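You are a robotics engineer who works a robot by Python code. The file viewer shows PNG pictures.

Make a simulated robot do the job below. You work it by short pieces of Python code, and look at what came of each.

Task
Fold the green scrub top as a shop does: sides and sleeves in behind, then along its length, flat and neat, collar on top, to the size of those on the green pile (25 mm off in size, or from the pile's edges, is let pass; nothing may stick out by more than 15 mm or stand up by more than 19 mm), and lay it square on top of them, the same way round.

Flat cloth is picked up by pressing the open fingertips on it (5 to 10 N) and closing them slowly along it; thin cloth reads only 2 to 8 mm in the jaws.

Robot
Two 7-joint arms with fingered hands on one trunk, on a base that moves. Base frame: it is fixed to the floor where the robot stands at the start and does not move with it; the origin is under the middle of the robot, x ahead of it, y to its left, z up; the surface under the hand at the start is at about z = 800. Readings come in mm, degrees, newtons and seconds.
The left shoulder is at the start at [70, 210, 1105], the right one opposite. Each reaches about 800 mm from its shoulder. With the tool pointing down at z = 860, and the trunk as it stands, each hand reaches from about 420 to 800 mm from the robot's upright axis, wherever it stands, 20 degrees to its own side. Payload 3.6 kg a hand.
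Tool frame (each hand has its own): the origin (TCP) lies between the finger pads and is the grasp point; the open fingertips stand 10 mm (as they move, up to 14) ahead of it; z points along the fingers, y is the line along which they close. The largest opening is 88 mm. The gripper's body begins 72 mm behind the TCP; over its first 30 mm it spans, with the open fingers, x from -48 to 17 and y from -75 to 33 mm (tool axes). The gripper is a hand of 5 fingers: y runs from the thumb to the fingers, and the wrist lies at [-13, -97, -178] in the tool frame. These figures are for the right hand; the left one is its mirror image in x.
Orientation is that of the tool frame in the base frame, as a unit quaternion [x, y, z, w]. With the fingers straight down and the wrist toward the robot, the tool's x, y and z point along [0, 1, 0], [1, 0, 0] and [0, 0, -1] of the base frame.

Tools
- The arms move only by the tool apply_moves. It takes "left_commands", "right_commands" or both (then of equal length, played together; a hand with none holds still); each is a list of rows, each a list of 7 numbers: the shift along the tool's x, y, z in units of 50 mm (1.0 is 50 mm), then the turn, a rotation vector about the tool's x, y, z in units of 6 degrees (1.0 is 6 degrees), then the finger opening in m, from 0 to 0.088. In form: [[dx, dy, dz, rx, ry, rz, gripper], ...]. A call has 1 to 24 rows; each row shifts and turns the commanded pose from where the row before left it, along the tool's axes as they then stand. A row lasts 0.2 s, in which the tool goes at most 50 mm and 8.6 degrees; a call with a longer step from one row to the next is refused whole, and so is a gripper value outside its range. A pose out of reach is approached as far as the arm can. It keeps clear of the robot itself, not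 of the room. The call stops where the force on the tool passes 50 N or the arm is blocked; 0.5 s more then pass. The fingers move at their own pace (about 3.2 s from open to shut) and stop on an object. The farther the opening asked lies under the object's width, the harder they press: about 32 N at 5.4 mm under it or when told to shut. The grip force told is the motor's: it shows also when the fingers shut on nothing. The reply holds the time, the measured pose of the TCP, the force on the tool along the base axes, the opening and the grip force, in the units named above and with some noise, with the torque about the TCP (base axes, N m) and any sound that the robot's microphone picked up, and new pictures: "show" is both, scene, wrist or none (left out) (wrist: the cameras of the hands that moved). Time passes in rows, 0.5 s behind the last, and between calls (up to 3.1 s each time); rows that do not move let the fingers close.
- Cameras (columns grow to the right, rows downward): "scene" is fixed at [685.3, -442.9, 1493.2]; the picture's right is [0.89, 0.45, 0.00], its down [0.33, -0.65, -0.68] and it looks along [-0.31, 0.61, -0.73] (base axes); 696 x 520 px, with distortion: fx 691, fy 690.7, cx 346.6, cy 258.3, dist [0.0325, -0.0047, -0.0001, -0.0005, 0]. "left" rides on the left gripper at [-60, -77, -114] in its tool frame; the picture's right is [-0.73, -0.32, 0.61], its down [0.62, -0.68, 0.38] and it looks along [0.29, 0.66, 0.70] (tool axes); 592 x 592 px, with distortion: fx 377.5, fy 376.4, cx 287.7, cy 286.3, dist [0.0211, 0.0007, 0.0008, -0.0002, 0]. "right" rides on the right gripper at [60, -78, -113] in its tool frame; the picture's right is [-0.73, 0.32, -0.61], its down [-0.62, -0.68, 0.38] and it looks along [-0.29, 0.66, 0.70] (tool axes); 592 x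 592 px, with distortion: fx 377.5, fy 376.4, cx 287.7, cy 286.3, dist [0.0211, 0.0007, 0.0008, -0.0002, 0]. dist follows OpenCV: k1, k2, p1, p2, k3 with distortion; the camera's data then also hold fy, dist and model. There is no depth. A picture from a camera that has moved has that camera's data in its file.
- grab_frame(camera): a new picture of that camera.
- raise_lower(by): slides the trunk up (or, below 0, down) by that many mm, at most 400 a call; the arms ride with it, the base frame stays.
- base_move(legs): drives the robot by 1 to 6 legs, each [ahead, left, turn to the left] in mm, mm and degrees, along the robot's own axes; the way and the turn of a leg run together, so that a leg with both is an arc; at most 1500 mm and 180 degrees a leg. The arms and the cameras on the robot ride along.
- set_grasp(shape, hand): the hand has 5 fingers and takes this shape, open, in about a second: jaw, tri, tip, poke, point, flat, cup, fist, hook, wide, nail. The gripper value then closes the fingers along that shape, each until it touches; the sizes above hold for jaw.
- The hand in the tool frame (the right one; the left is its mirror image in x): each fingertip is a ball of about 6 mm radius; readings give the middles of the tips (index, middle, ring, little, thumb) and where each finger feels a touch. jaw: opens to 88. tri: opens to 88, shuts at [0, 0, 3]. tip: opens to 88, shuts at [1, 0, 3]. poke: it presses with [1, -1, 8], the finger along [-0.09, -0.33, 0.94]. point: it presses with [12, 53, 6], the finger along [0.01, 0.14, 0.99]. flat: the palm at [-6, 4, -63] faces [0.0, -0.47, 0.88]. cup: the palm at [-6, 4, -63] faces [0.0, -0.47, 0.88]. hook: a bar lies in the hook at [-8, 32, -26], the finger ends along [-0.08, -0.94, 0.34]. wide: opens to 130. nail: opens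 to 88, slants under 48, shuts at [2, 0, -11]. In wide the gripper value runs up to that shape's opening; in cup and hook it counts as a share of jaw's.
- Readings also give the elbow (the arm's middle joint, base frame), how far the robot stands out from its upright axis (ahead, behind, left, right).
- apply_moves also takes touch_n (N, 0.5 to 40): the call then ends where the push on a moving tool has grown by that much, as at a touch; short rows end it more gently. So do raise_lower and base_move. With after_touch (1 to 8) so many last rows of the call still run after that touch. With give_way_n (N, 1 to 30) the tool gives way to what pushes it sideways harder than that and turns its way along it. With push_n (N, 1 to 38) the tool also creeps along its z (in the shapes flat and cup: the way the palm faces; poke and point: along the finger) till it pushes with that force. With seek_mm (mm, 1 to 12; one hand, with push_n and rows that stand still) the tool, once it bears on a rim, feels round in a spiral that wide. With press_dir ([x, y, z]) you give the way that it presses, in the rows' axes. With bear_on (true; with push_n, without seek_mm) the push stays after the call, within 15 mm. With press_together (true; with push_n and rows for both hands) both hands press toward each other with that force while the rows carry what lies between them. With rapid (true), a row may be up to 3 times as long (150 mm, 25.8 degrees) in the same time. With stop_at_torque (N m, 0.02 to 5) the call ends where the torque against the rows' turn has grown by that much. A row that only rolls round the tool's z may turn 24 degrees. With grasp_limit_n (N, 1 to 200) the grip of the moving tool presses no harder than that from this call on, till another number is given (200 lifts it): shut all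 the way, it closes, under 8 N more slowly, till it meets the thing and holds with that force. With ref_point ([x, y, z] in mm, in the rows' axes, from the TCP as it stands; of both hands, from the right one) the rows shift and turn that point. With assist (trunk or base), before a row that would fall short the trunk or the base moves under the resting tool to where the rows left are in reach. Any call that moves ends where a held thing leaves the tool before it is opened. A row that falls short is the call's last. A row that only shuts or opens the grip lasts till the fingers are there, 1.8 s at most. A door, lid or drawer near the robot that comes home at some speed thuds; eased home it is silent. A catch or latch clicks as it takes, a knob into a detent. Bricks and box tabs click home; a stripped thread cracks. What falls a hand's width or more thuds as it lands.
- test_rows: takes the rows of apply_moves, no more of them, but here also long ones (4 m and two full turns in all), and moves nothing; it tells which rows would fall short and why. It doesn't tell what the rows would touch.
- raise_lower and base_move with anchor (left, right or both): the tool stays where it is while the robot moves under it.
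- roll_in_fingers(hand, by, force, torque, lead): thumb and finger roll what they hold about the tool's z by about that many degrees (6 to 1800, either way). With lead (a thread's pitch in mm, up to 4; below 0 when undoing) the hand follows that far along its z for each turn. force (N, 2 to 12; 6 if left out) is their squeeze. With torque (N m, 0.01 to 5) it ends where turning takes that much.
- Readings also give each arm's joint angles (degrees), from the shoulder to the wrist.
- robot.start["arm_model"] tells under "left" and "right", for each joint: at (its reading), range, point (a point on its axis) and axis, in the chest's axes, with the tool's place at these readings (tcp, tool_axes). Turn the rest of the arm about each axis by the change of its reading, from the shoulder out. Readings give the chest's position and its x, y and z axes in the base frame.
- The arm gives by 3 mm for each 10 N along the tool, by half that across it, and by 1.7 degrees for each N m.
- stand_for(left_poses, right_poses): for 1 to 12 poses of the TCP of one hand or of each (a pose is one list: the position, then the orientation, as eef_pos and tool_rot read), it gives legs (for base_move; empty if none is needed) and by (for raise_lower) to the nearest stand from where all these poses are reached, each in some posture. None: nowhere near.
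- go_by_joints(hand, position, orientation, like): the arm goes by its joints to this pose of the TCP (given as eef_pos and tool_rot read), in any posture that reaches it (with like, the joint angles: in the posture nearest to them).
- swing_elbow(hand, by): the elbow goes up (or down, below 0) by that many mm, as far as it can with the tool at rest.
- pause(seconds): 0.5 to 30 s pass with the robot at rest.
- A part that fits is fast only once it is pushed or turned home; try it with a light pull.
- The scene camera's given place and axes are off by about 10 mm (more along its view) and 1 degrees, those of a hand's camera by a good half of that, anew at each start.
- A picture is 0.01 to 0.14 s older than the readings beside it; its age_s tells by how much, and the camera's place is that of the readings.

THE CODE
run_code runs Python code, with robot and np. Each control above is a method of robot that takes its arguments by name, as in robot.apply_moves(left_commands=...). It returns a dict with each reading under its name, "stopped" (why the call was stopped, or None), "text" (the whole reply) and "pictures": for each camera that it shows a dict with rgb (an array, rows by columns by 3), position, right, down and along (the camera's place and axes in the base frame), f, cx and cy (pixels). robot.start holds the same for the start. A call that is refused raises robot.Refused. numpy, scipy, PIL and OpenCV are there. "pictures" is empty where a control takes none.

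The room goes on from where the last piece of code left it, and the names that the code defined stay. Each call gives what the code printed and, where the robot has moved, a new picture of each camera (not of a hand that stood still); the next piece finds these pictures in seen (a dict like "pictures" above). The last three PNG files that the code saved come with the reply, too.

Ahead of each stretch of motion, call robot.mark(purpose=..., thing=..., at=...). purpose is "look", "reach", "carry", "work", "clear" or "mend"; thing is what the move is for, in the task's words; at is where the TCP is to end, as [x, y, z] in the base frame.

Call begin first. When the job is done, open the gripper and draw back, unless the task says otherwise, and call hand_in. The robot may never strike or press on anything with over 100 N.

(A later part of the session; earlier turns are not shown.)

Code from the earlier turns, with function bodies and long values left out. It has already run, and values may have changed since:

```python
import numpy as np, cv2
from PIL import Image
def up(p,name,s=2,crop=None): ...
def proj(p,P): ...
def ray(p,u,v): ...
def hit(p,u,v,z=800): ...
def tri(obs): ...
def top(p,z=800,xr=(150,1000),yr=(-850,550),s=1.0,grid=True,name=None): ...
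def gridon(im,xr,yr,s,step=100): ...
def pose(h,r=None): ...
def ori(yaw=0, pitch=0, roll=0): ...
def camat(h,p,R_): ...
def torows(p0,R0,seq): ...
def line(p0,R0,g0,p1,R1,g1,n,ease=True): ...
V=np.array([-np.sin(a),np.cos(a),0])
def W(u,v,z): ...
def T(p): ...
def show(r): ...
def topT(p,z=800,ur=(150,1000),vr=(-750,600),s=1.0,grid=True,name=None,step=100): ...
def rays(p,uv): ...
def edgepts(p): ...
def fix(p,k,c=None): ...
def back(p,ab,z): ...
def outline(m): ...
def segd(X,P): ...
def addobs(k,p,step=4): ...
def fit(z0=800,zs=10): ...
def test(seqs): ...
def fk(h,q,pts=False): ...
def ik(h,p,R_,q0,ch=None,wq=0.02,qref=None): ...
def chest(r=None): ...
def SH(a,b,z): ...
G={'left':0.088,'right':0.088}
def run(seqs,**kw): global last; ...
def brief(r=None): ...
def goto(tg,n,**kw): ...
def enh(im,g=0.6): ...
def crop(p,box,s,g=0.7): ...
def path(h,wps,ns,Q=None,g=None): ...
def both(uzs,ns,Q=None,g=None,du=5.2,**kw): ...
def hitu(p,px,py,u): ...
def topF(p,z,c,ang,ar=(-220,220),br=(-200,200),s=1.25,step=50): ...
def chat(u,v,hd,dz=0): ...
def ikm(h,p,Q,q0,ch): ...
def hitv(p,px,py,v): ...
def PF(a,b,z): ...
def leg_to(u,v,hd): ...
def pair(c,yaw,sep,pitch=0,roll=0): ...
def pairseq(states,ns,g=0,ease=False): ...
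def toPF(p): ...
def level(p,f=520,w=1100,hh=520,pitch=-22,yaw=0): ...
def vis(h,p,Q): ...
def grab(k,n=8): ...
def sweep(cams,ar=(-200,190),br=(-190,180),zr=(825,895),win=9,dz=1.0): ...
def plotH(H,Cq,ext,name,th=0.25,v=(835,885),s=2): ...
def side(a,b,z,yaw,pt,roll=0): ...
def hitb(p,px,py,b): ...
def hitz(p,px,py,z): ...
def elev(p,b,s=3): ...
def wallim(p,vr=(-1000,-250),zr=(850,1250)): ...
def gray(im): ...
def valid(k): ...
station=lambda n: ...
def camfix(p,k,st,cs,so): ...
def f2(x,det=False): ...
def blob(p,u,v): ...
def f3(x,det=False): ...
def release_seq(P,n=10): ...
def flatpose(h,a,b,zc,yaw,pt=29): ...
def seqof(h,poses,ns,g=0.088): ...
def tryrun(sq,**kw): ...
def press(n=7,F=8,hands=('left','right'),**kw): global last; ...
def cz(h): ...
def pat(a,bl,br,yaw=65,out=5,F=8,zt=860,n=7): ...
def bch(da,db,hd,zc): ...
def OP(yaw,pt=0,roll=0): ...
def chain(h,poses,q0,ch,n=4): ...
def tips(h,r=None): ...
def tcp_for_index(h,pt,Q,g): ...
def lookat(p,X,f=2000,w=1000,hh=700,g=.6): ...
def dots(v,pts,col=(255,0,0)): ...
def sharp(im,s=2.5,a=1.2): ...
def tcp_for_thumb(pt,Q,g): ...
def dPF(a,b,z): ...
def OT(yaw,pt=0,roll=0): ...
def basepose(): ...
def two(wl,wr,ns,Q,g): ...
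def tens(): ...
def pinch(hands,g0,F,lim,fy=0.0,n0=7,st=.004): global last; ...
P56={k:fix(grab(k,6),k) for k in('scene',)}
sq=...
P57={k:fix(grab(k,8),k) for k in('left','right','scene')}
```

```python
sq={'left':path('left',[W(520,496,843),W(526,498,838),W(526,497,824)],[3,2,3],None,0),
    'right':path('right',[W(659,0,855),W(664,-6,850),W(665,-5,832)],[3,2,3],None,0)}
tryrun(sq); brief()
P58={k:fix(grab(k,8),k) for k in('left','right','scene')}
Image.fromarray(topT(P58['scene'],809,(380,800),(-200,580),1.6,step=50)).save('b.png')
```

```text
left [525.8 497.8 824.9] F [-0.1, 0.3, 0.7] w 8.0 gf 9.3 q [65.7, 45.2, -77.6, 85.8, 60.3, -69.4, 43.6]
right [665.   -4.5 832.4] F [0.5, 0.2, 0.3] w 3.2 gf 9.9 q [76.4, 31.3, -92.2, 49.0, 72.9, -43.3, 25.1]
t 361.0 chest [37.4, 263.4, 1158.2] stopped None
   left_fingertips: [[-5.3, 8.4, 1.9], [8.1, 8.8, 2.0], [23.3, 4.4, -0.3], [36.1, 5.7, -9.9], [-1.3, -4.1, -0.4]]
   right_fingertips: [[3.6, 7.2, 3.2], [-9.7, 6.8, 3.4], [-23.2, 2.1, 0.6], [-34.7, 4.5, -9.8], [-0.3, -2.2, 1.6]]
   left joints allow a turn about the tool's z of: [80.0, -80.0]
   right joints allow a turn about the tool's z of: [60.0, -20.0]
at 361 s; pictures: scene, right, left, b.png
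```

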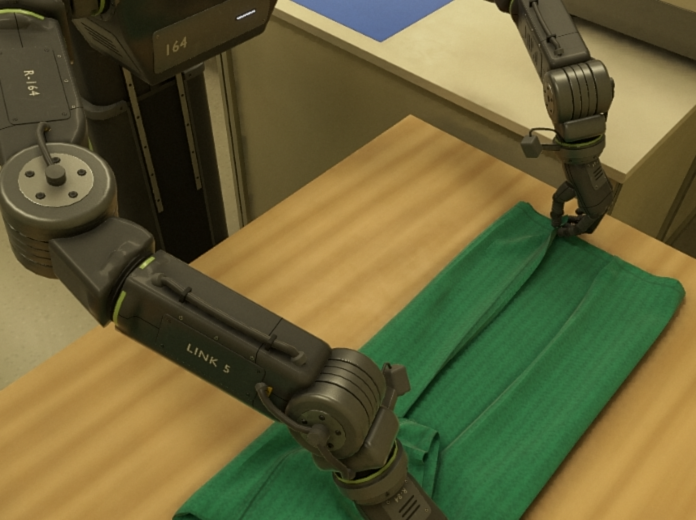

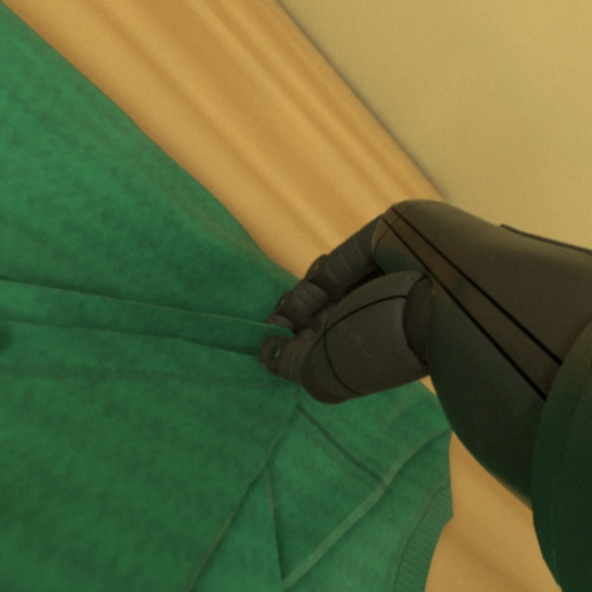

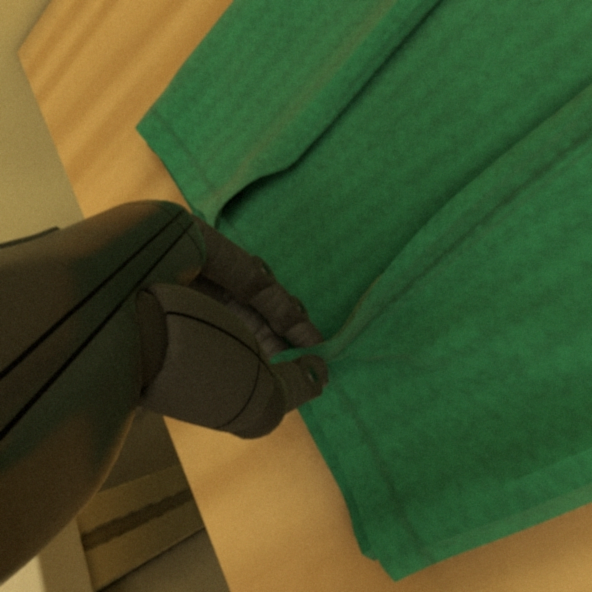

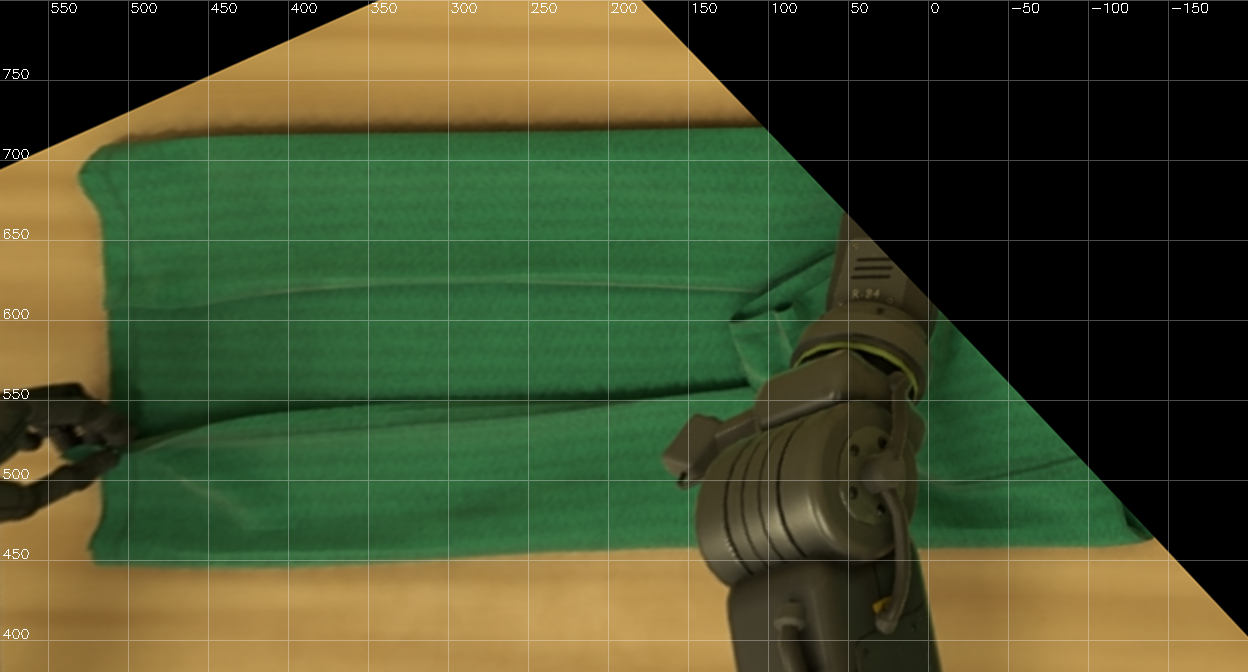

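```python
robot.mark(purpose='clear',thing='near side of the green scrub top',at=W(520,-20,960).tolist())
sq={'left':path('left',[W(542,497,823),W(552,497,836),W(545,490,880),W(490,470,960)],[4,2,2,5],[OT(1,-18),OT(1,-15),OT(5,-8),OT(20,0)],[.032,.036,.04,.044]),
    'right':path('right',[W(680,-5,831),W(688,-4,846),W(665,0,890),W(540,-20,960)],[4,2,2,5],[OT(1,-2),OT(1,0),OT(3,0),OT(10,0)],[.03,.034,.04,.044])}
tryrun(sq); brief()
P59={k:fix(grab(k,10),k) for k in('left','right','scene')}
Image.fromarray(np.hstack([topT(P59['left'],809,(400,800),(200,580),1.5,step=50),topT(P59['right'],809,(400,800),(-220,220),1.5,step=50)])).save('a.png')
Image.fromarray(topT(P59['scene'],809,(380,800),(-200,580),1.6,step=50)).save('b.png')
```

```text
left [489.4 468.8 959.5] F [-0.4, 0.6, -0.3] w 42.8 gf 0.1 q [95.7, 51.3, -100.5, 116.4, 53.0, -81.4, 90.1]
right [539.5 -20.7 959.2] F [-0.1, 0.0, 0.0] w 43.2 gf 0.1 q [90.9, 62.6, -94.6, 100.5, 69.0, -54.3, 35.4]
t 364.8 chest [36.7, 263.2, 1157.8] stopped None
   left_fingertips: [[-5.2, 28.2, 2.6], [9.6, 26.9, 3.3], [23.9, 28.0, -0.3], [35.7, 30.4, -9.2], [-0.3, -28.2, 2.3]]
   right_fingertips: [[4.9, 27.4, 3.1], [-9.5, 27.4, 2.6], [-23.0, 27.7, 0.0], [-35.5, 30.5, -9.9], [0.6, -28.1, 2.6]]
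   left joints allow a turn about the tool's z of: [140.0, -70.0]
   right joints allow a turn about the tool's z of: [100.0, -80.0]
at 365 s; pictures: scene, right, left, a.png, b.png
```

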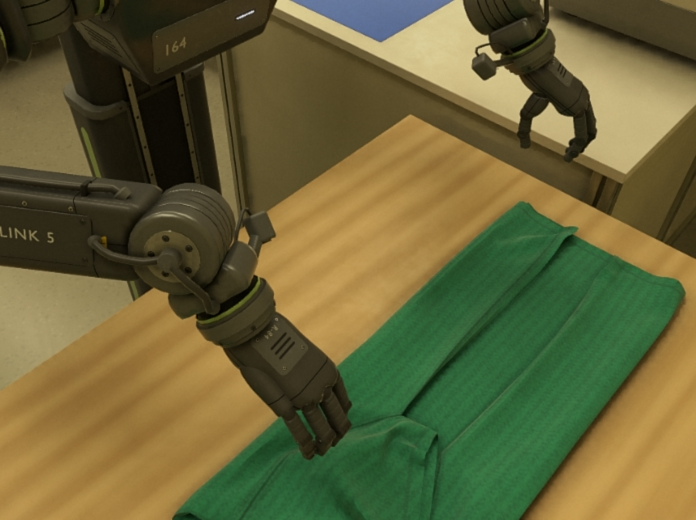

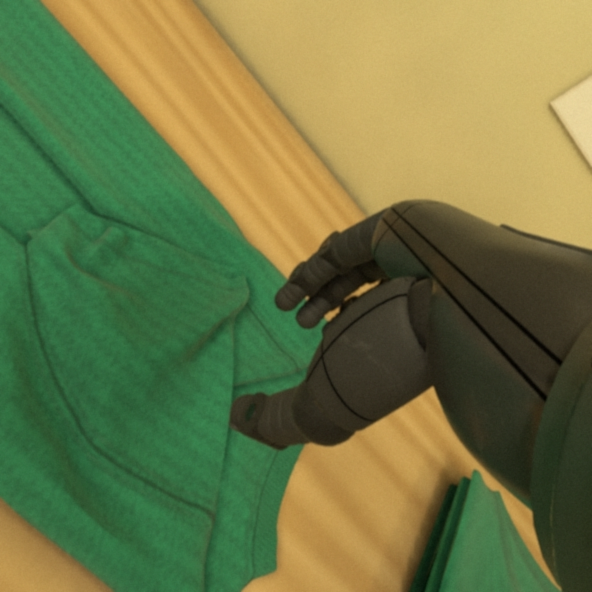

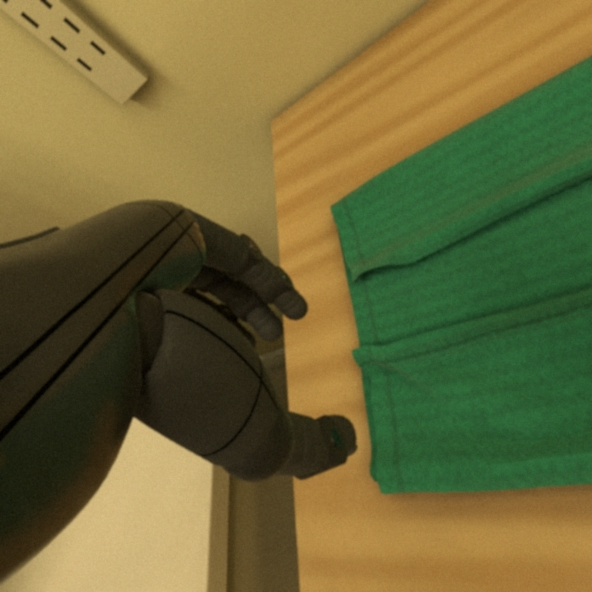

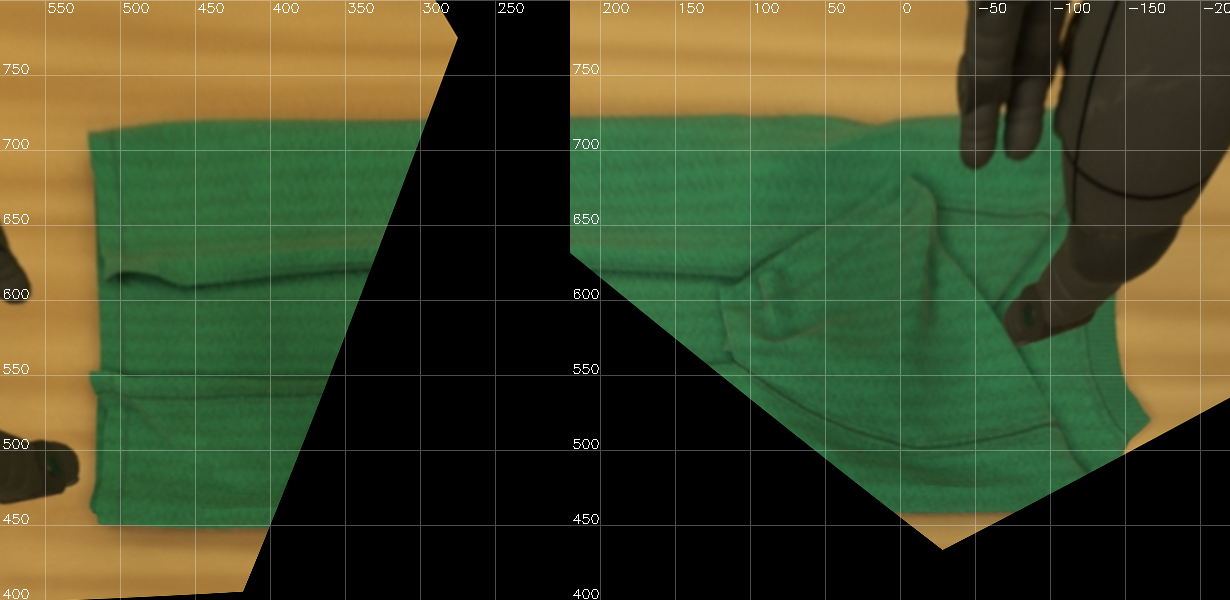

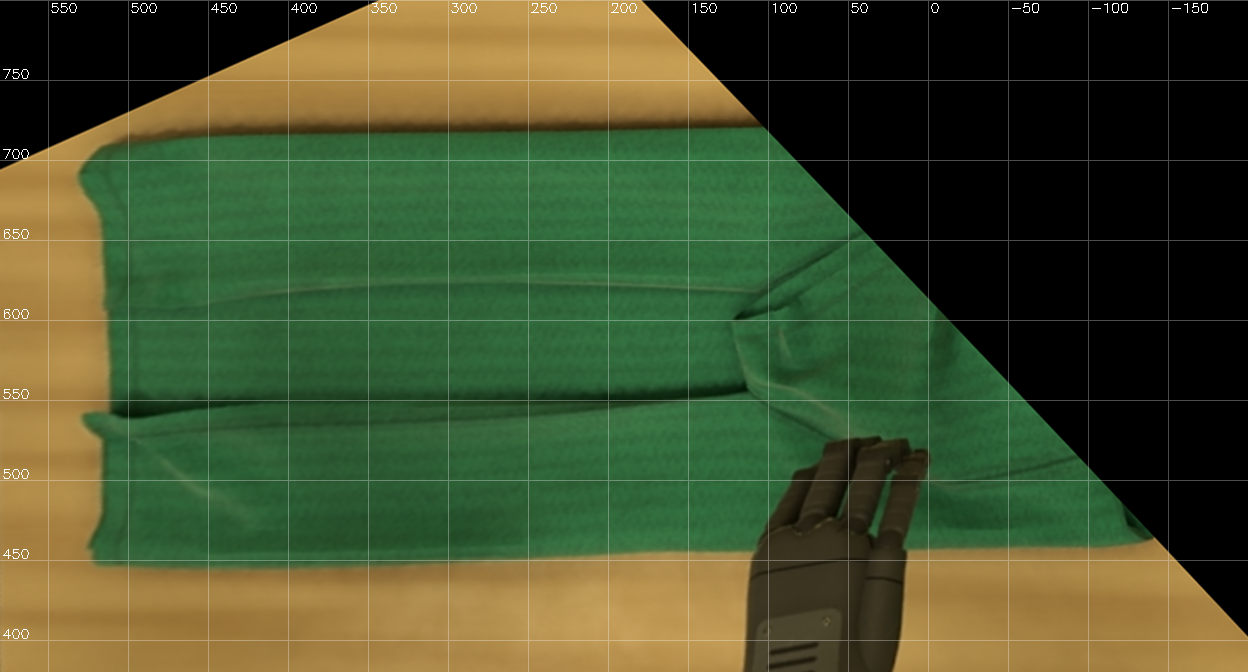

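```python
qn=[100,40,-110,62,86,-48,29]
def best(h,p,Q,ch,seeds):
    r=[ikm(h,p,Q,s,ch) for s in seeds]; r.sort(key=lambda x:(x[1]>1,-x[2])); return r[0]
seeds=[qn,[60,60,-60,110,50,-60,50],[40,60,-60,100,10,-60,90],[90,60,-100,100,100,-50,-30]]
for hd in(40,55,65):
    for dv in(450,380,300,220,150):
        ch=chat(80,0,hd,55); s=''
        for z,pt in((812,0),(990,5)):
            for h,u in(('left',478),('right',694)):
                q,e,m=best(h,W(u,dv,z),OT(90,pt),ch,seeds); s+=' | %s%d e%.0f m%.0f'%(h[0],z,e,m)
        print(hd,dv,s)
```

```text
40 450  | l812 e0 m10 | r812 e48 m9 | l990 e0 m6 | r990 e22 m9
40 380  | l812 e0 m7 | r812 e13 m9 | l990 e0 m5 | r990 e0 m26
40 300  | l812 e0 m4 | r812 e0 m39 | l990 e0 m4 | r990 e0 m30
40 220  | l812 e0 m1 | r812 e0 m43 | l990 e3 m1 | r990 e0 m31
40 150  | l812 e24 m1 | r812 e0 m44 | l990 e27 m1 | r990 e0 m30
55 450  | l812 e0 m7 | r812 e9 m9 | l990 e0 m5 | r990 e0 m29
55 380  | l812 e0 m4 | r812 e0 m42 | l990 e0 m2 | r990 e0 m32
55 300  | l812 e10 m1 | r812 e0 m47 | l990 e13 m1 | r990 e0 m34
55 220  | l812 e35 m1 | r812 e0 m46 | l990 e37 m1 | r990 e0 m33
55 150  | l812 e60 m1 | r812 e0 m43 | l990 e63 m1 | r990 e0 m29
65 450  | l812 e18 m1 | r812 e0 m37 | l990 e11 m1 | r990 e0 m32
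65 380  | l812 e19 m1 | r812 e0 m48 | l990 e21 m1 | r990 e0 m34
65 300  | l812 e36 m1 | r812 e0 m45 | l990 e39 m1 | r990 e0 m33
65 220  | l812 e59 m1 | r812 e0 m50 | l990 e63 m1 | r990 e0 m33
65 150  | l812 e83 m1 | r812 e0 m38 | l990 e90 m1 | r990 e0 m30
at 365 s; pictures: none, as the robot has not moved
```

```python
for ub,hd in((30,0),(0,-10),(60,-10)):
    for dv in(300,200,100,0,-100,-200):
        ch=chat(ub,0,hd,55); s=''
        for z,pt in((812,0),(960,0)):
            for h,u,yw in(('left',694,-85),('right',478,85)):
                q,e,m=best(h,W(u,dv,z),OT(yw,pt),ch,seeds); s+=' | %s%d e%.0f m%.0f'%(h[0],z,e,m)
        print(ub,hd,dv,s)
```

```text
30 0 300  | l812 e33 m9 | r812 e10 m1 | l960 e20 m1 | r960 e0 m1
30 0 200  | l812 e19 m9 | r812 e0 m20 | l960 e5 m1 | r960 e0 m23
30 0 100  | l812 e16 m9 | r812 e0 m38 | l960 e1 m3 | r960 e0 m35
30 0 0  | l812 e23 m9 | r812 e0 m44 | l960 e7 m8 | r960 e0 m33
30 0 -100  | l812 e41 m9 | r812 e0 m42 | l960 e24 m9 | r960 e0 m29
30 0 -200  | l812 e70 m1 | r812 e0 m36 | l960 e52 m1 | r960 e0 m24
0 -10 300  | l812 e33 m9 | r812 e61 m1 | l960 e20 m1 | r960 e50 m1
0 -10 200  | l812 e17 m9 | r812 e1 m1 | l960 e3 m1 | r960 e0 m5
0 -10 100  | l812 e12 m9 | r812 e0 m21 | l960 e0 m6 | r960 e0 m24
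0 -10 0  | l812 e17 m9 | r812 e0 m38 | l960 e2 m6 | r960 e0 m28
0 -10 -100  | l812 e34 m9 | r812 e0 m34 | l960 e18 m9 | r960 e0 m25
0 -10 -200  | l812 e61 m9 | r812 e0 m28 | l960 e44 m9 | r960 e0 m22
60 -10 300  | l812 e0 m7 | r812 e41 m1 | l960 e0 m2 | r960 e34 m1
60 -10 200  | l812 e0 m19 | r812 e0 m9 | l960 e0 m14 | r960 e0 m11
60 -10 100  | l812 e0 m24 | r812 e0 m26 | l960 e0 m20 | r960 e0 m29
60 -10 0  | l812 e0 m27 | r812 e0 m42 | l960 e0 m22 | r960 e0 m32
60 -10 -100  | l812 e0 m24 | r812 e0 m41 | l960 e0 m22 | r960 e0 m28
60 -10 -200  | l812 e24 m9 | r812 e0 m34 | l960 e8 m9 | r960 e0 m24
at 365 s; pictures: none, as the robot has not moved
```

```python
robot.mark(purpose='reach',thing='hem of the green scrub top',at=W(472,495,812).tolist())
last=robot.base_move(legs=[leg_to(72,272,-8)]); print(basepose()); brief()
QLh=OT(-88,0); QRh=OT(88,0); g0=.046
sq={'left':line(*pose('left'),G['left'],W(682,496,880),QLh,g0,16),'right':line(*pose('right'),G['right'],W(472,496,880),QRh,g0,16)}
test(sq)
```

```text
[ 69.4 268.8  -7.8]
left [626.3 403.9 958.8] F [-0.9, 0.1, 0.0] w 42.8 gf 0.0 q [95.7, 51.4, -100.5, 116.5, 53.0, -81.4, 90.1]
right [610.1 -88.2 958.5] F [-0.1, 0.3, -0.6] w 43.2 gf 0.1 q [90.9, 62.5, -94.6, 100.5, 69.0, -54.3, 35.4]
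t 366.5 chest [148.8, 238.9, 1157.8] stopped None
   left_fingertips: [[-5.2, 28.2, 2.6], [9.6, 26.9, 3.3], [23.9, 28.0, -0.3], [35.7, 30.4, -9.2], [-0.3, -28.2, 2.3]]
   right_fingertips: [[4.9, 27.4, 3.1], [-9.5, 27.4, 2.6], [-23.0, 27.7, 0.0], [-35.5, 30.5, -9.9], [0.6, -28.1, 2.6]]
every row is in reach
left fingertips at the last pose, as now bent (base frame): [[782.0, 259.0, 877.0], [797.0, 256.0, 877.0], [810.0, 252.0, 881.0], [821.0, 247.0, 891.0], [800.0, 312.0, 878.0]]
right fingertips at the last pose, as now bent (base frame): [[595.0, 371.0, 877.0], [609.0, 367.0, 877.0], [622.0, 363.0, 880.0], [635.0, 361.0, 890.0], [583.0, 317.0, 878.0]]
at 367 s; pictures: scene, right, left
```

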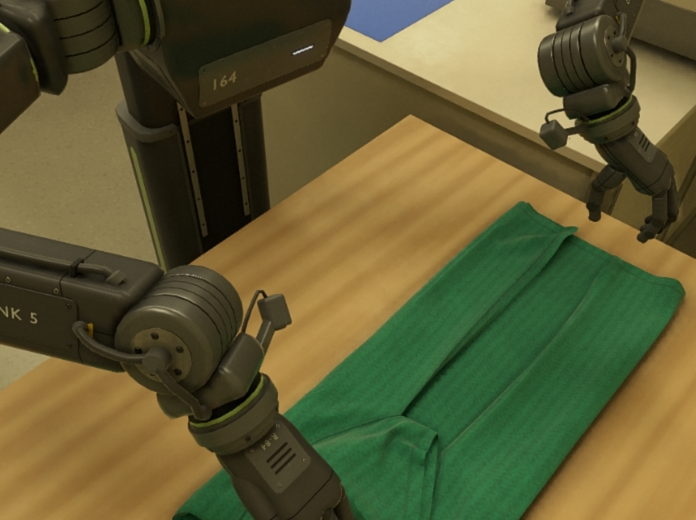

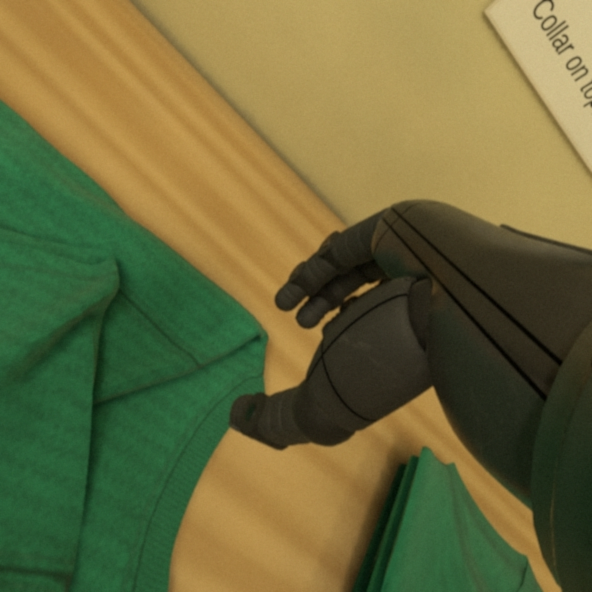

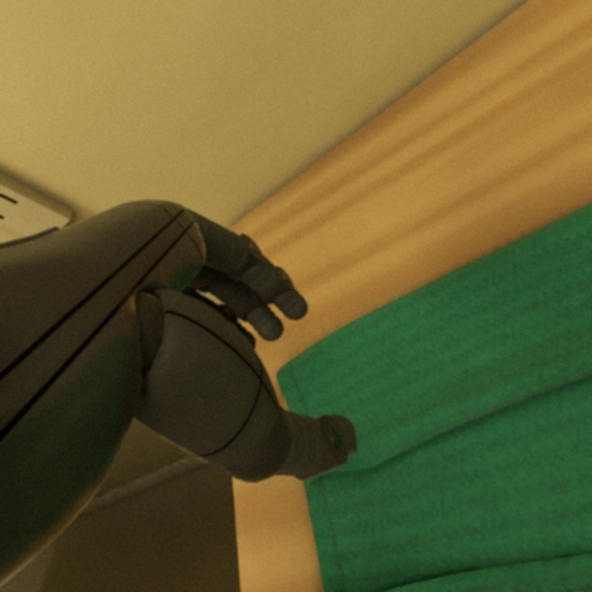

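```python
P60={k:fix(grab(k,10),k) for k in('right','scene')}
Image.fromarray(np.hstack([topT(P60['right'],806,(420,780),(-220,60),2,step=50),topT(P59['right'],806,(420,780),(-220,60),2,step=50)])).save('a.png')
sq={'left':sq['left']+line(W(682,496,880),QLh,g0,W(682,496,826),QLh,g0,4),'right':sq['right']+line(W(472,496,880),QRh,g0,W(472,496,826),QRh,g0,4)}
tryrun(sq); brief(); print(T(np.array(last['left_elbow'])),T(np.array(last['right_elbow'])))
```

```text
left [682.3 496.3 826.8] F [-0.4, 0.5, 0.0] w 44.4 gf 0.0 q [74.3, 47.7, -92.4, 56.9, 127.8, -64.1, -86.0]
right [472.1 495.6 825.9] F [0.1, 0.0, -0.1] w 44.8 gf 0.0 q [65.9, -14.1, -92.0, 69.7, 74.8, -49.6, -14.0]
t 371.8 chest [149.0, 241.6, 1158.2] stopped None
   left_fingertips: [[-5.2, 28.2, 2.6], [10.0, 27.9, 3.4], [24.1, 28.4, -0.5], [35.9, 31.0, -9.5], [-0.2, -29.0, 1.9]]
   right_fingertips: [[4.2, 27.6, 3.6], [-9.5, 27.4, 2.6], [-23.3, 28.3, -0.3], [-36.3, 30.9, -10.7], [-0.5, -28.8, 2.2]]
   left joints allow a turn about the tool's z of: [20.0, -40.0]
   right joints allow a turn about the tool's z of: [60.0, -20.0]
[ 414.   647.2 1095. ] [ 388.7  120.9 1039. ]
at 372 s; pictures: scene, right, left, a.png
```

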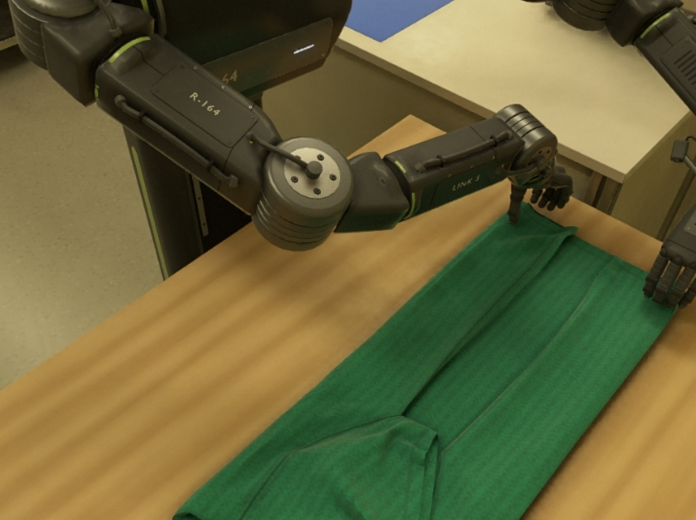

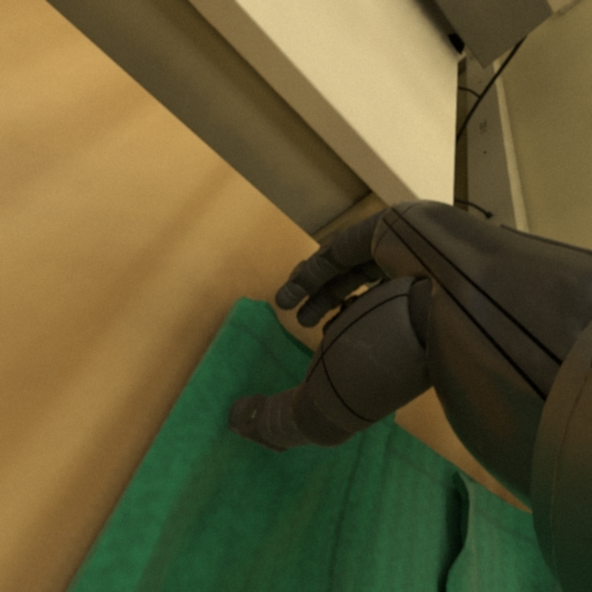

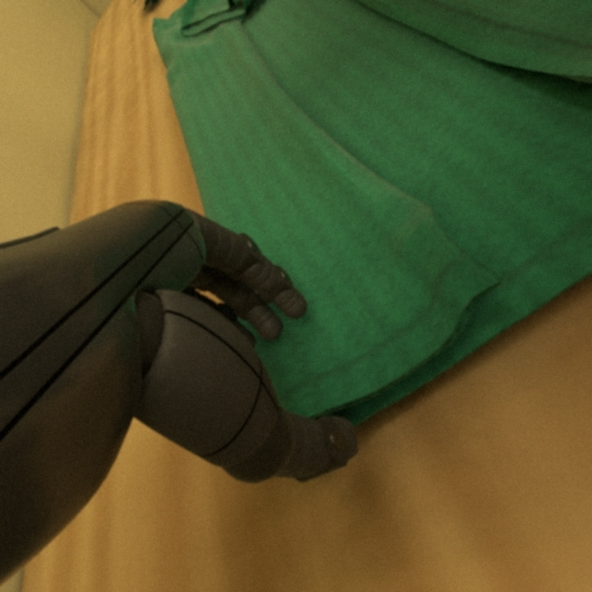

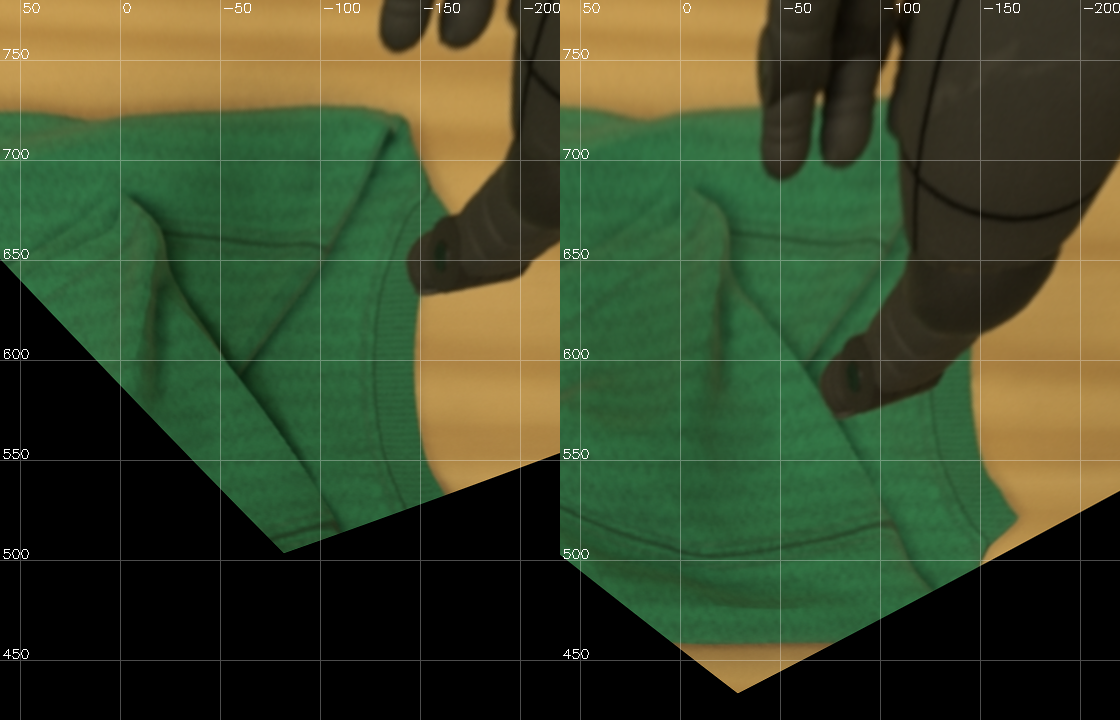

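```python
QLh=OT(-88,5); QRh=OT(88,-5)
goto({'left':(W(682,496,820),QLh,g0),'right':(W(472,496,820),QRh,g0)},2)
def prow(g0,sh,n0=7,st=.004):
    n=int(round(g0/st)); return [[0,0,0,0,0,0,g0]]*n0+[[*map(float,np.array(sh)/n/50),0,0,0,float(g)] for g in np.linspace(g0,0,n+1)[1:]]+[[0,0,0,0,0,0,0]]*2
last=robot.apply_moves(left_commands=prow(g0,QLh.inv().apply(-V*21)),right_commands=prow(g0,QRh.inv().apply(-V*21)),push_n=6.5,grasp_limit_n=12); G['left']=G['right']=0
brief()
P61={k:fix(grab(k,6),k) for k in('left','right')}
Image.fromarray(np.hstack([sharp(crop(P61['left'],(200,220,500,520),2,.55),3),sharp(crop(P61['right'],(100,220,400,520),2,.55),3)])).save('a.png')
```

```text
left [680.8 475.1 812.7] F [-0.6, 2.1, 6.6] w 8.8 gf 12.0 q [69.9, 45.4, -88.5, 54.0, 130.9, -63.5, -89.0]
right [471.6 475.9 811.5] F [1.3, 2.2, 6.6] w 11.2 gf 11.6 q [65.8, -13.2, -93.2, 69.7, 74.4, -52.6, -13.9]
t 377.3 chest [147.2, 242.0, 1158.3] stopped None
   left_mean force: [-0.05, 2.37, 6.32]
   left_fingertips: [[-5.4, 8.5, 3.4], [9.3, 10.4, 2.0], [23.8, 6.2, 0.6], [35.8, 6.5, -9.9], [-2.3, -4.8, 0.8]]
   right_mean force: [0.94, 2.34, 6.9]
   right_fingertips: [[5.1, 10.7, 2.7], [-9.2, 12.1, 3.8], [-24.4, 6.7, -0.1], [-35.8, 8.0, -10.2], [1.4, -4.2, 0.6]]
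   right_touch: [[7.9, 12.6, 9.7], -, -, -, -]
   left joints allow a turn about the tool's z of: [20.0, -40.0]
   right joints allow a turn about the tool's z of: [70.0, -20.0]
at 377 s; pictures: scene, right, left, a.png
```

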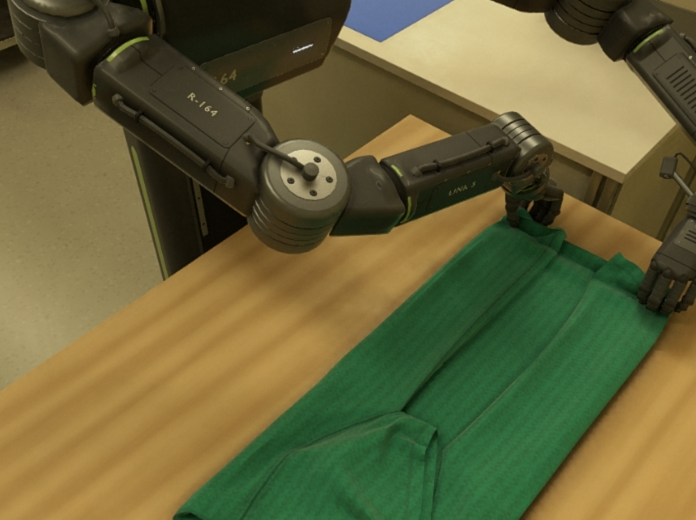

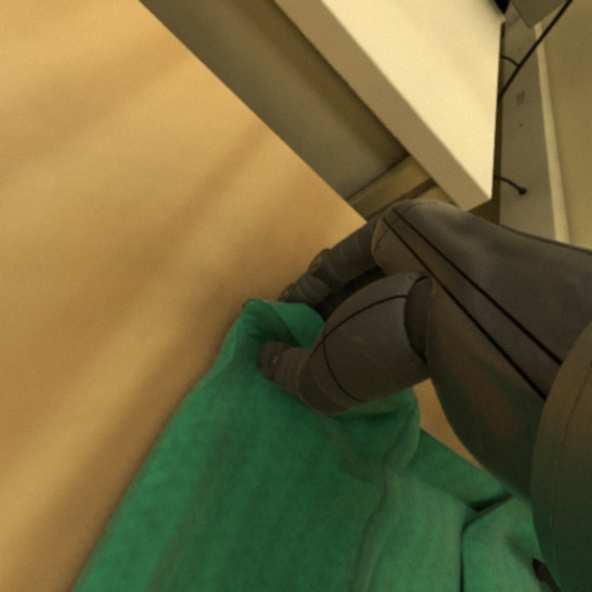

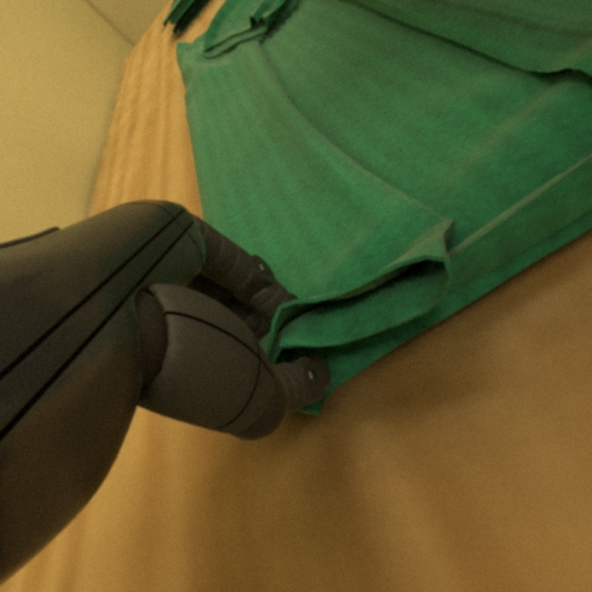

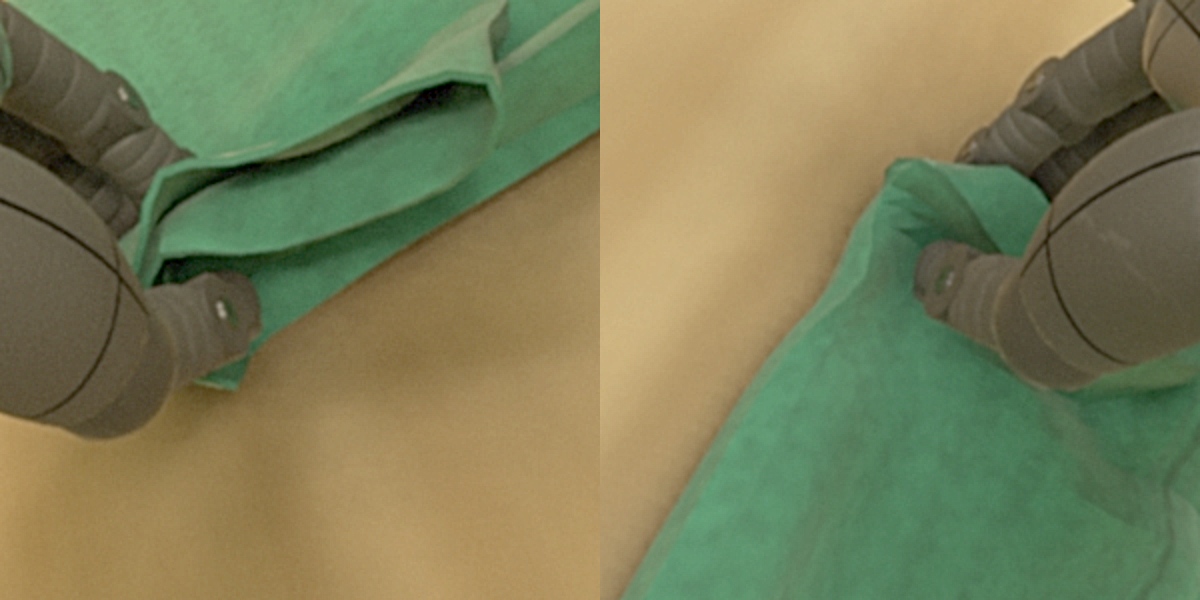

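```python
robot.mark(purpose='work',thing='length fold of the green scrub top',at=W(484,-90,830).tolist())
sq={'left':path('left',[W(681,470,832),W(682,425,895)],[3,4],[QLh,OT(-88,0)],0),'right':path('right',[W(472,471,831),W(472,425,895)],[3,4],[QRh,OT(88,0)],0)}
tryrun(sq); brief()
P62={k:fix(grab(k,6),k) for k in('left','right','scene')}
Image.fromarray(sharp(crop(P62['scene'],(380,100,696,400),3,.6),4)).save('a.png')
```

```text
left [682.2 424.7 892.2] F [-0.6, 0.6, -0.1] w 5.6 gf 11.9 q [82.4, 45.8, -93.5, 67.5, 123.8, -63.1, -70.1]
right [472.2 424.1 891.4] F [0.3, 0.4, -0.7] w 6.4 gf 12.2 q [71.5, 0.3, -86.3, 90.4, 75.9, -56.8, -7.7]
t 379.3 chest [148.8, 241.0, 1157.6] stopped None
   left_fingertips: [[-5.4, 8.5, 3.4], [9.2, 9.4, 3.4], [22.9, 5.8, -0.2], [35.5, 6.4, -10.7], [-0.6, -5.1, 1.0]]
   right_fingertips: [[3.9, 8.7, 2.5], [-9.8, 10.2, 3.6], [-23.3, 4.1, 0.5], [-36.2, 6.4, -10.9], [0.9, -4.6, 1.0]]
   left joints allow a turn about the tool's z of: [20.0, -180.0]
   right joints allow a turn about the tool's z of: [90.0, -60.0]
at 380 s; pictures: scene, right, left, a.png
```

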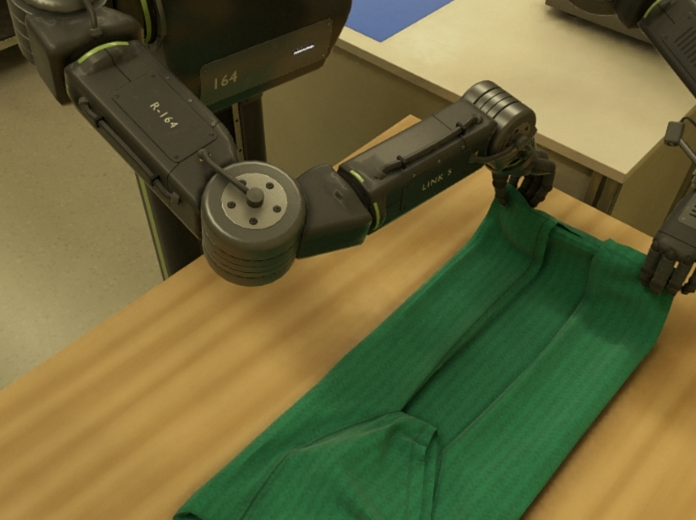

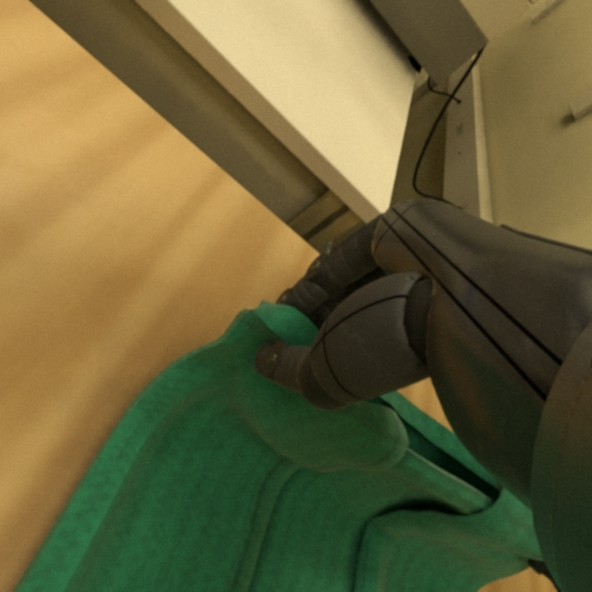

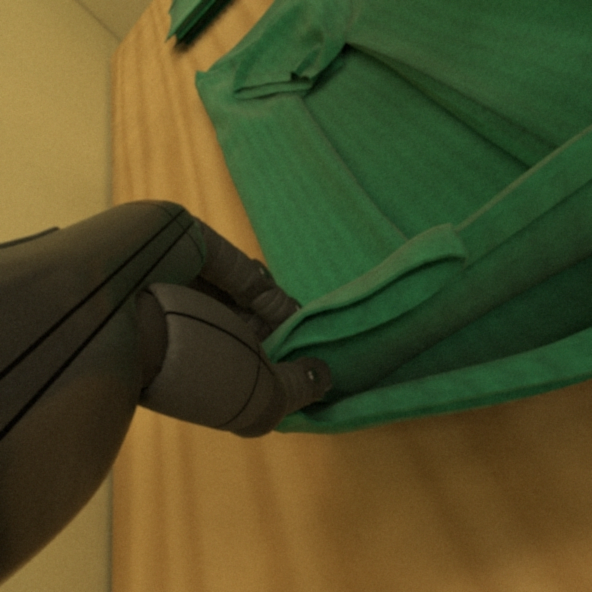

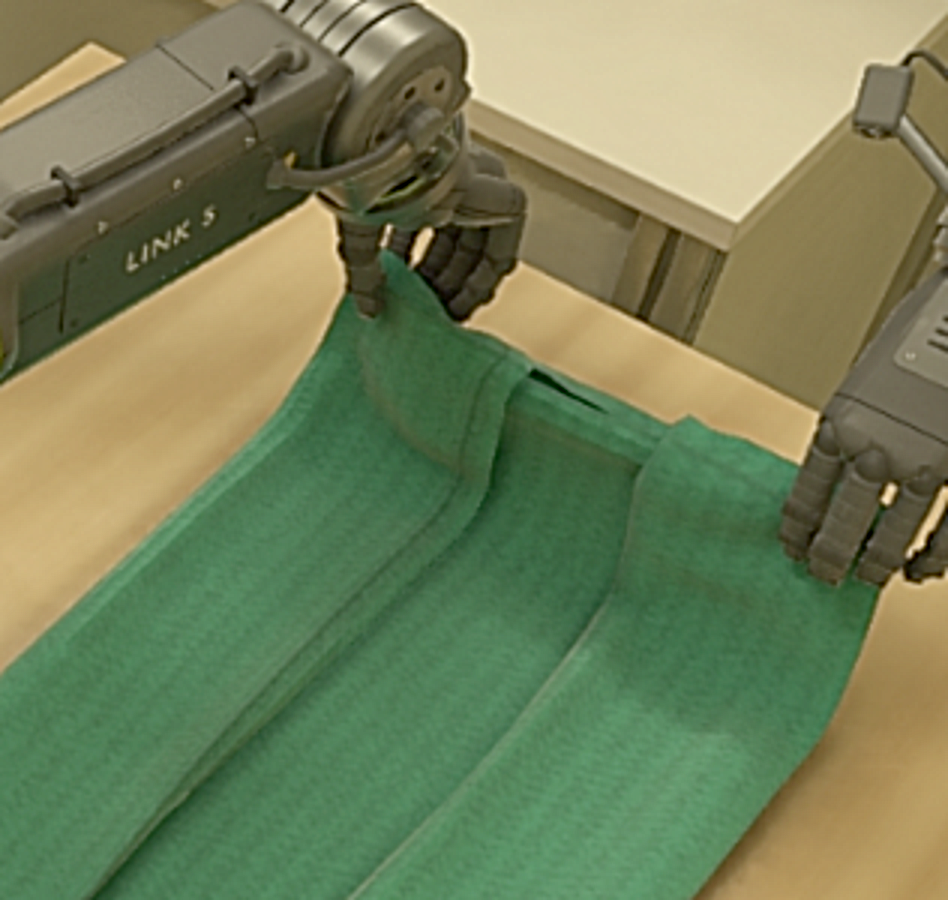

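```python
sq={'left':path('left',[W(684,370,960),W(685,322,995)],[3,3],OT(-89,0),0),'right':path('right',[W(473,370,960),W(474,322,995)],[3,3],OT(89,0),0)}
if tryrun(sq):
    b=basepose(); last=robot.base_move(legs=[leg_to(b[0]+5,b[1]-268,b[2])])
brief(); print(basepose())
P63={k:fix(grab(k,6),k) for k in('left','right','scene')}
```

```text
left [690.4  59.9 994.6] F [-0.3, 0.4, -0.4] w 4.8 gf 11.7 q [93.5, 35.1, -92.7, 68.7, 121.7, -66.8, -54.0]
right [479.8  60.6 995.5] F [-0.1, 0.1, -0.4] w 4.8 gf 11.4 q [80.2, 17.3, -76.1, 106.2, 89.9, -66.6, -10.2]
t 384.0 chest [80.9, -12.0, 1156.8] stopped None
   left_fingertips: [[-5.4, 8.5, 3.4], [8.7, 8.4, 3.1], [22.3, 3.1, 0.2], [35.6, 5.0, -10.2], [-1.5, -5.8, 1.2]]
   right_fingertips: [[5.0, 8.6, 2.5], [-9.1, 9.2, 3.9], [-22.9, 3.5, 0.5], [-36.5, 3.5, -9.5], [0.9, -4.6, 1.0]]
[76.  10.3 -7.5]
at 385 s; pictures: scene, right, left
```

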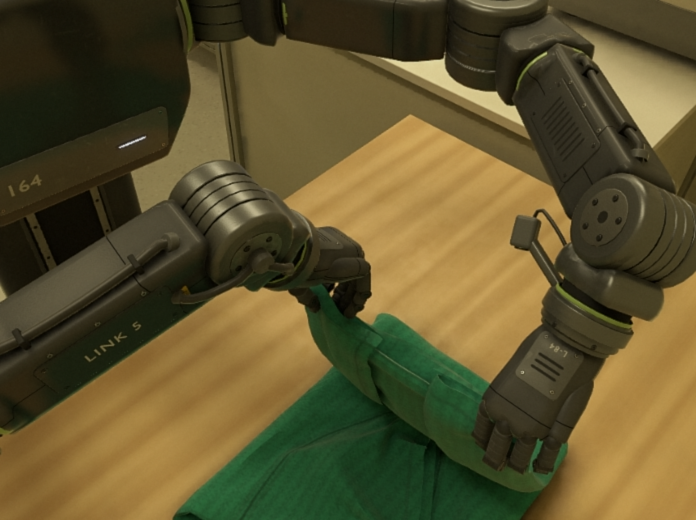

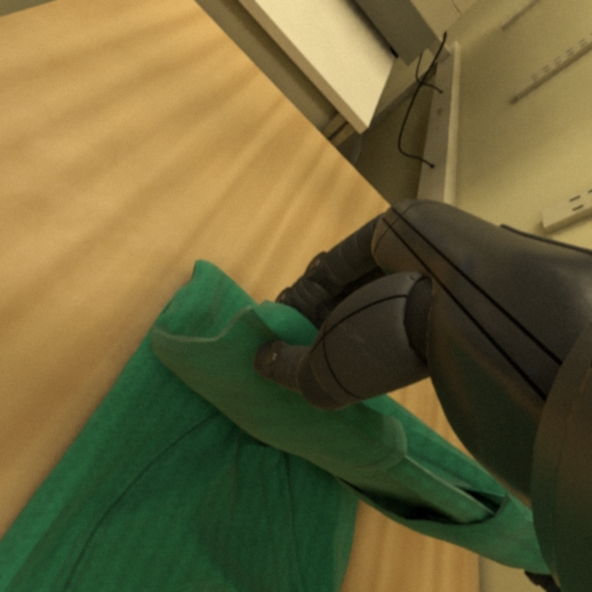

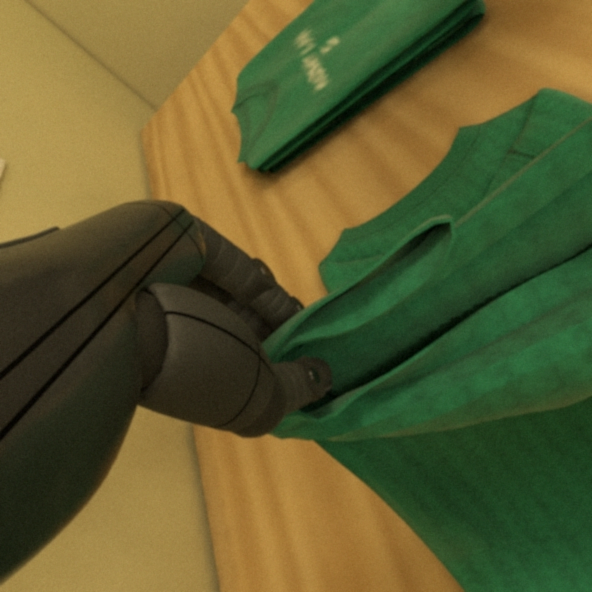

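```python
sq={'left':path('left',[W(692,-12,940),W(693,-64,882),W(693.5,-86,834)],[3,3,4],[OT(-89,-5),OT(-89,-12),OT(-89,-18)],0),
    'right':path('right',[W(482,-12,940),W(483,-64,882),W(483.5,-86,834)],[3,3,4],[OT(89,6),OT(89,14),OT(89,20)],0)}
tryrun(sq); brief()
P64={k:fix(grab(k,8),k) for k in('left','right','scene')}
Image.fromarray(topT(P64['scene'],820,(380,800),(-200,300),1.8,step=50)).save('b.png')
```

```text
left [694.7 -88.3 833.8] F [0.0, 0.8, 1.2] w 4.8 gf 11.6 q [78.4, -12.4, -97.5, 11.4, 109.7, -68.0, -62.2]
right [483.1 -87.6 833.2] F [0.3, -0.2, 0.3] w 4.8 gf 12.7 q [47.2, 45.1, -69.1, 103.0, 108.4, -49.2, -64.1]
t 387.8 chest [79.5, -15.7, 1157.4] stopped None
   left_fingertips: [[-4.7, 8.2, 2.9], [8.7, 8.4, 3.1], [22.3, 3.1, 0.2], [35.6, 5.0, -10.2], [-1.8, -6.0, 2.3]]
   right_fingertips: [[5.0, 8.6, 2.5], [-9.1, 9.2, 3.9], [-22.9, 3.5, 0.5], [-36.5, 3.5, -9.5], [0.9, -4.6, 1.0]]
   left joints allow a turn about the tool's z of: [0.0, 0.0]
   right joints allow a turn about the tool's z of: [30.0, -140.0]
at 388 s; pictures: scene, right, left, b.png
```

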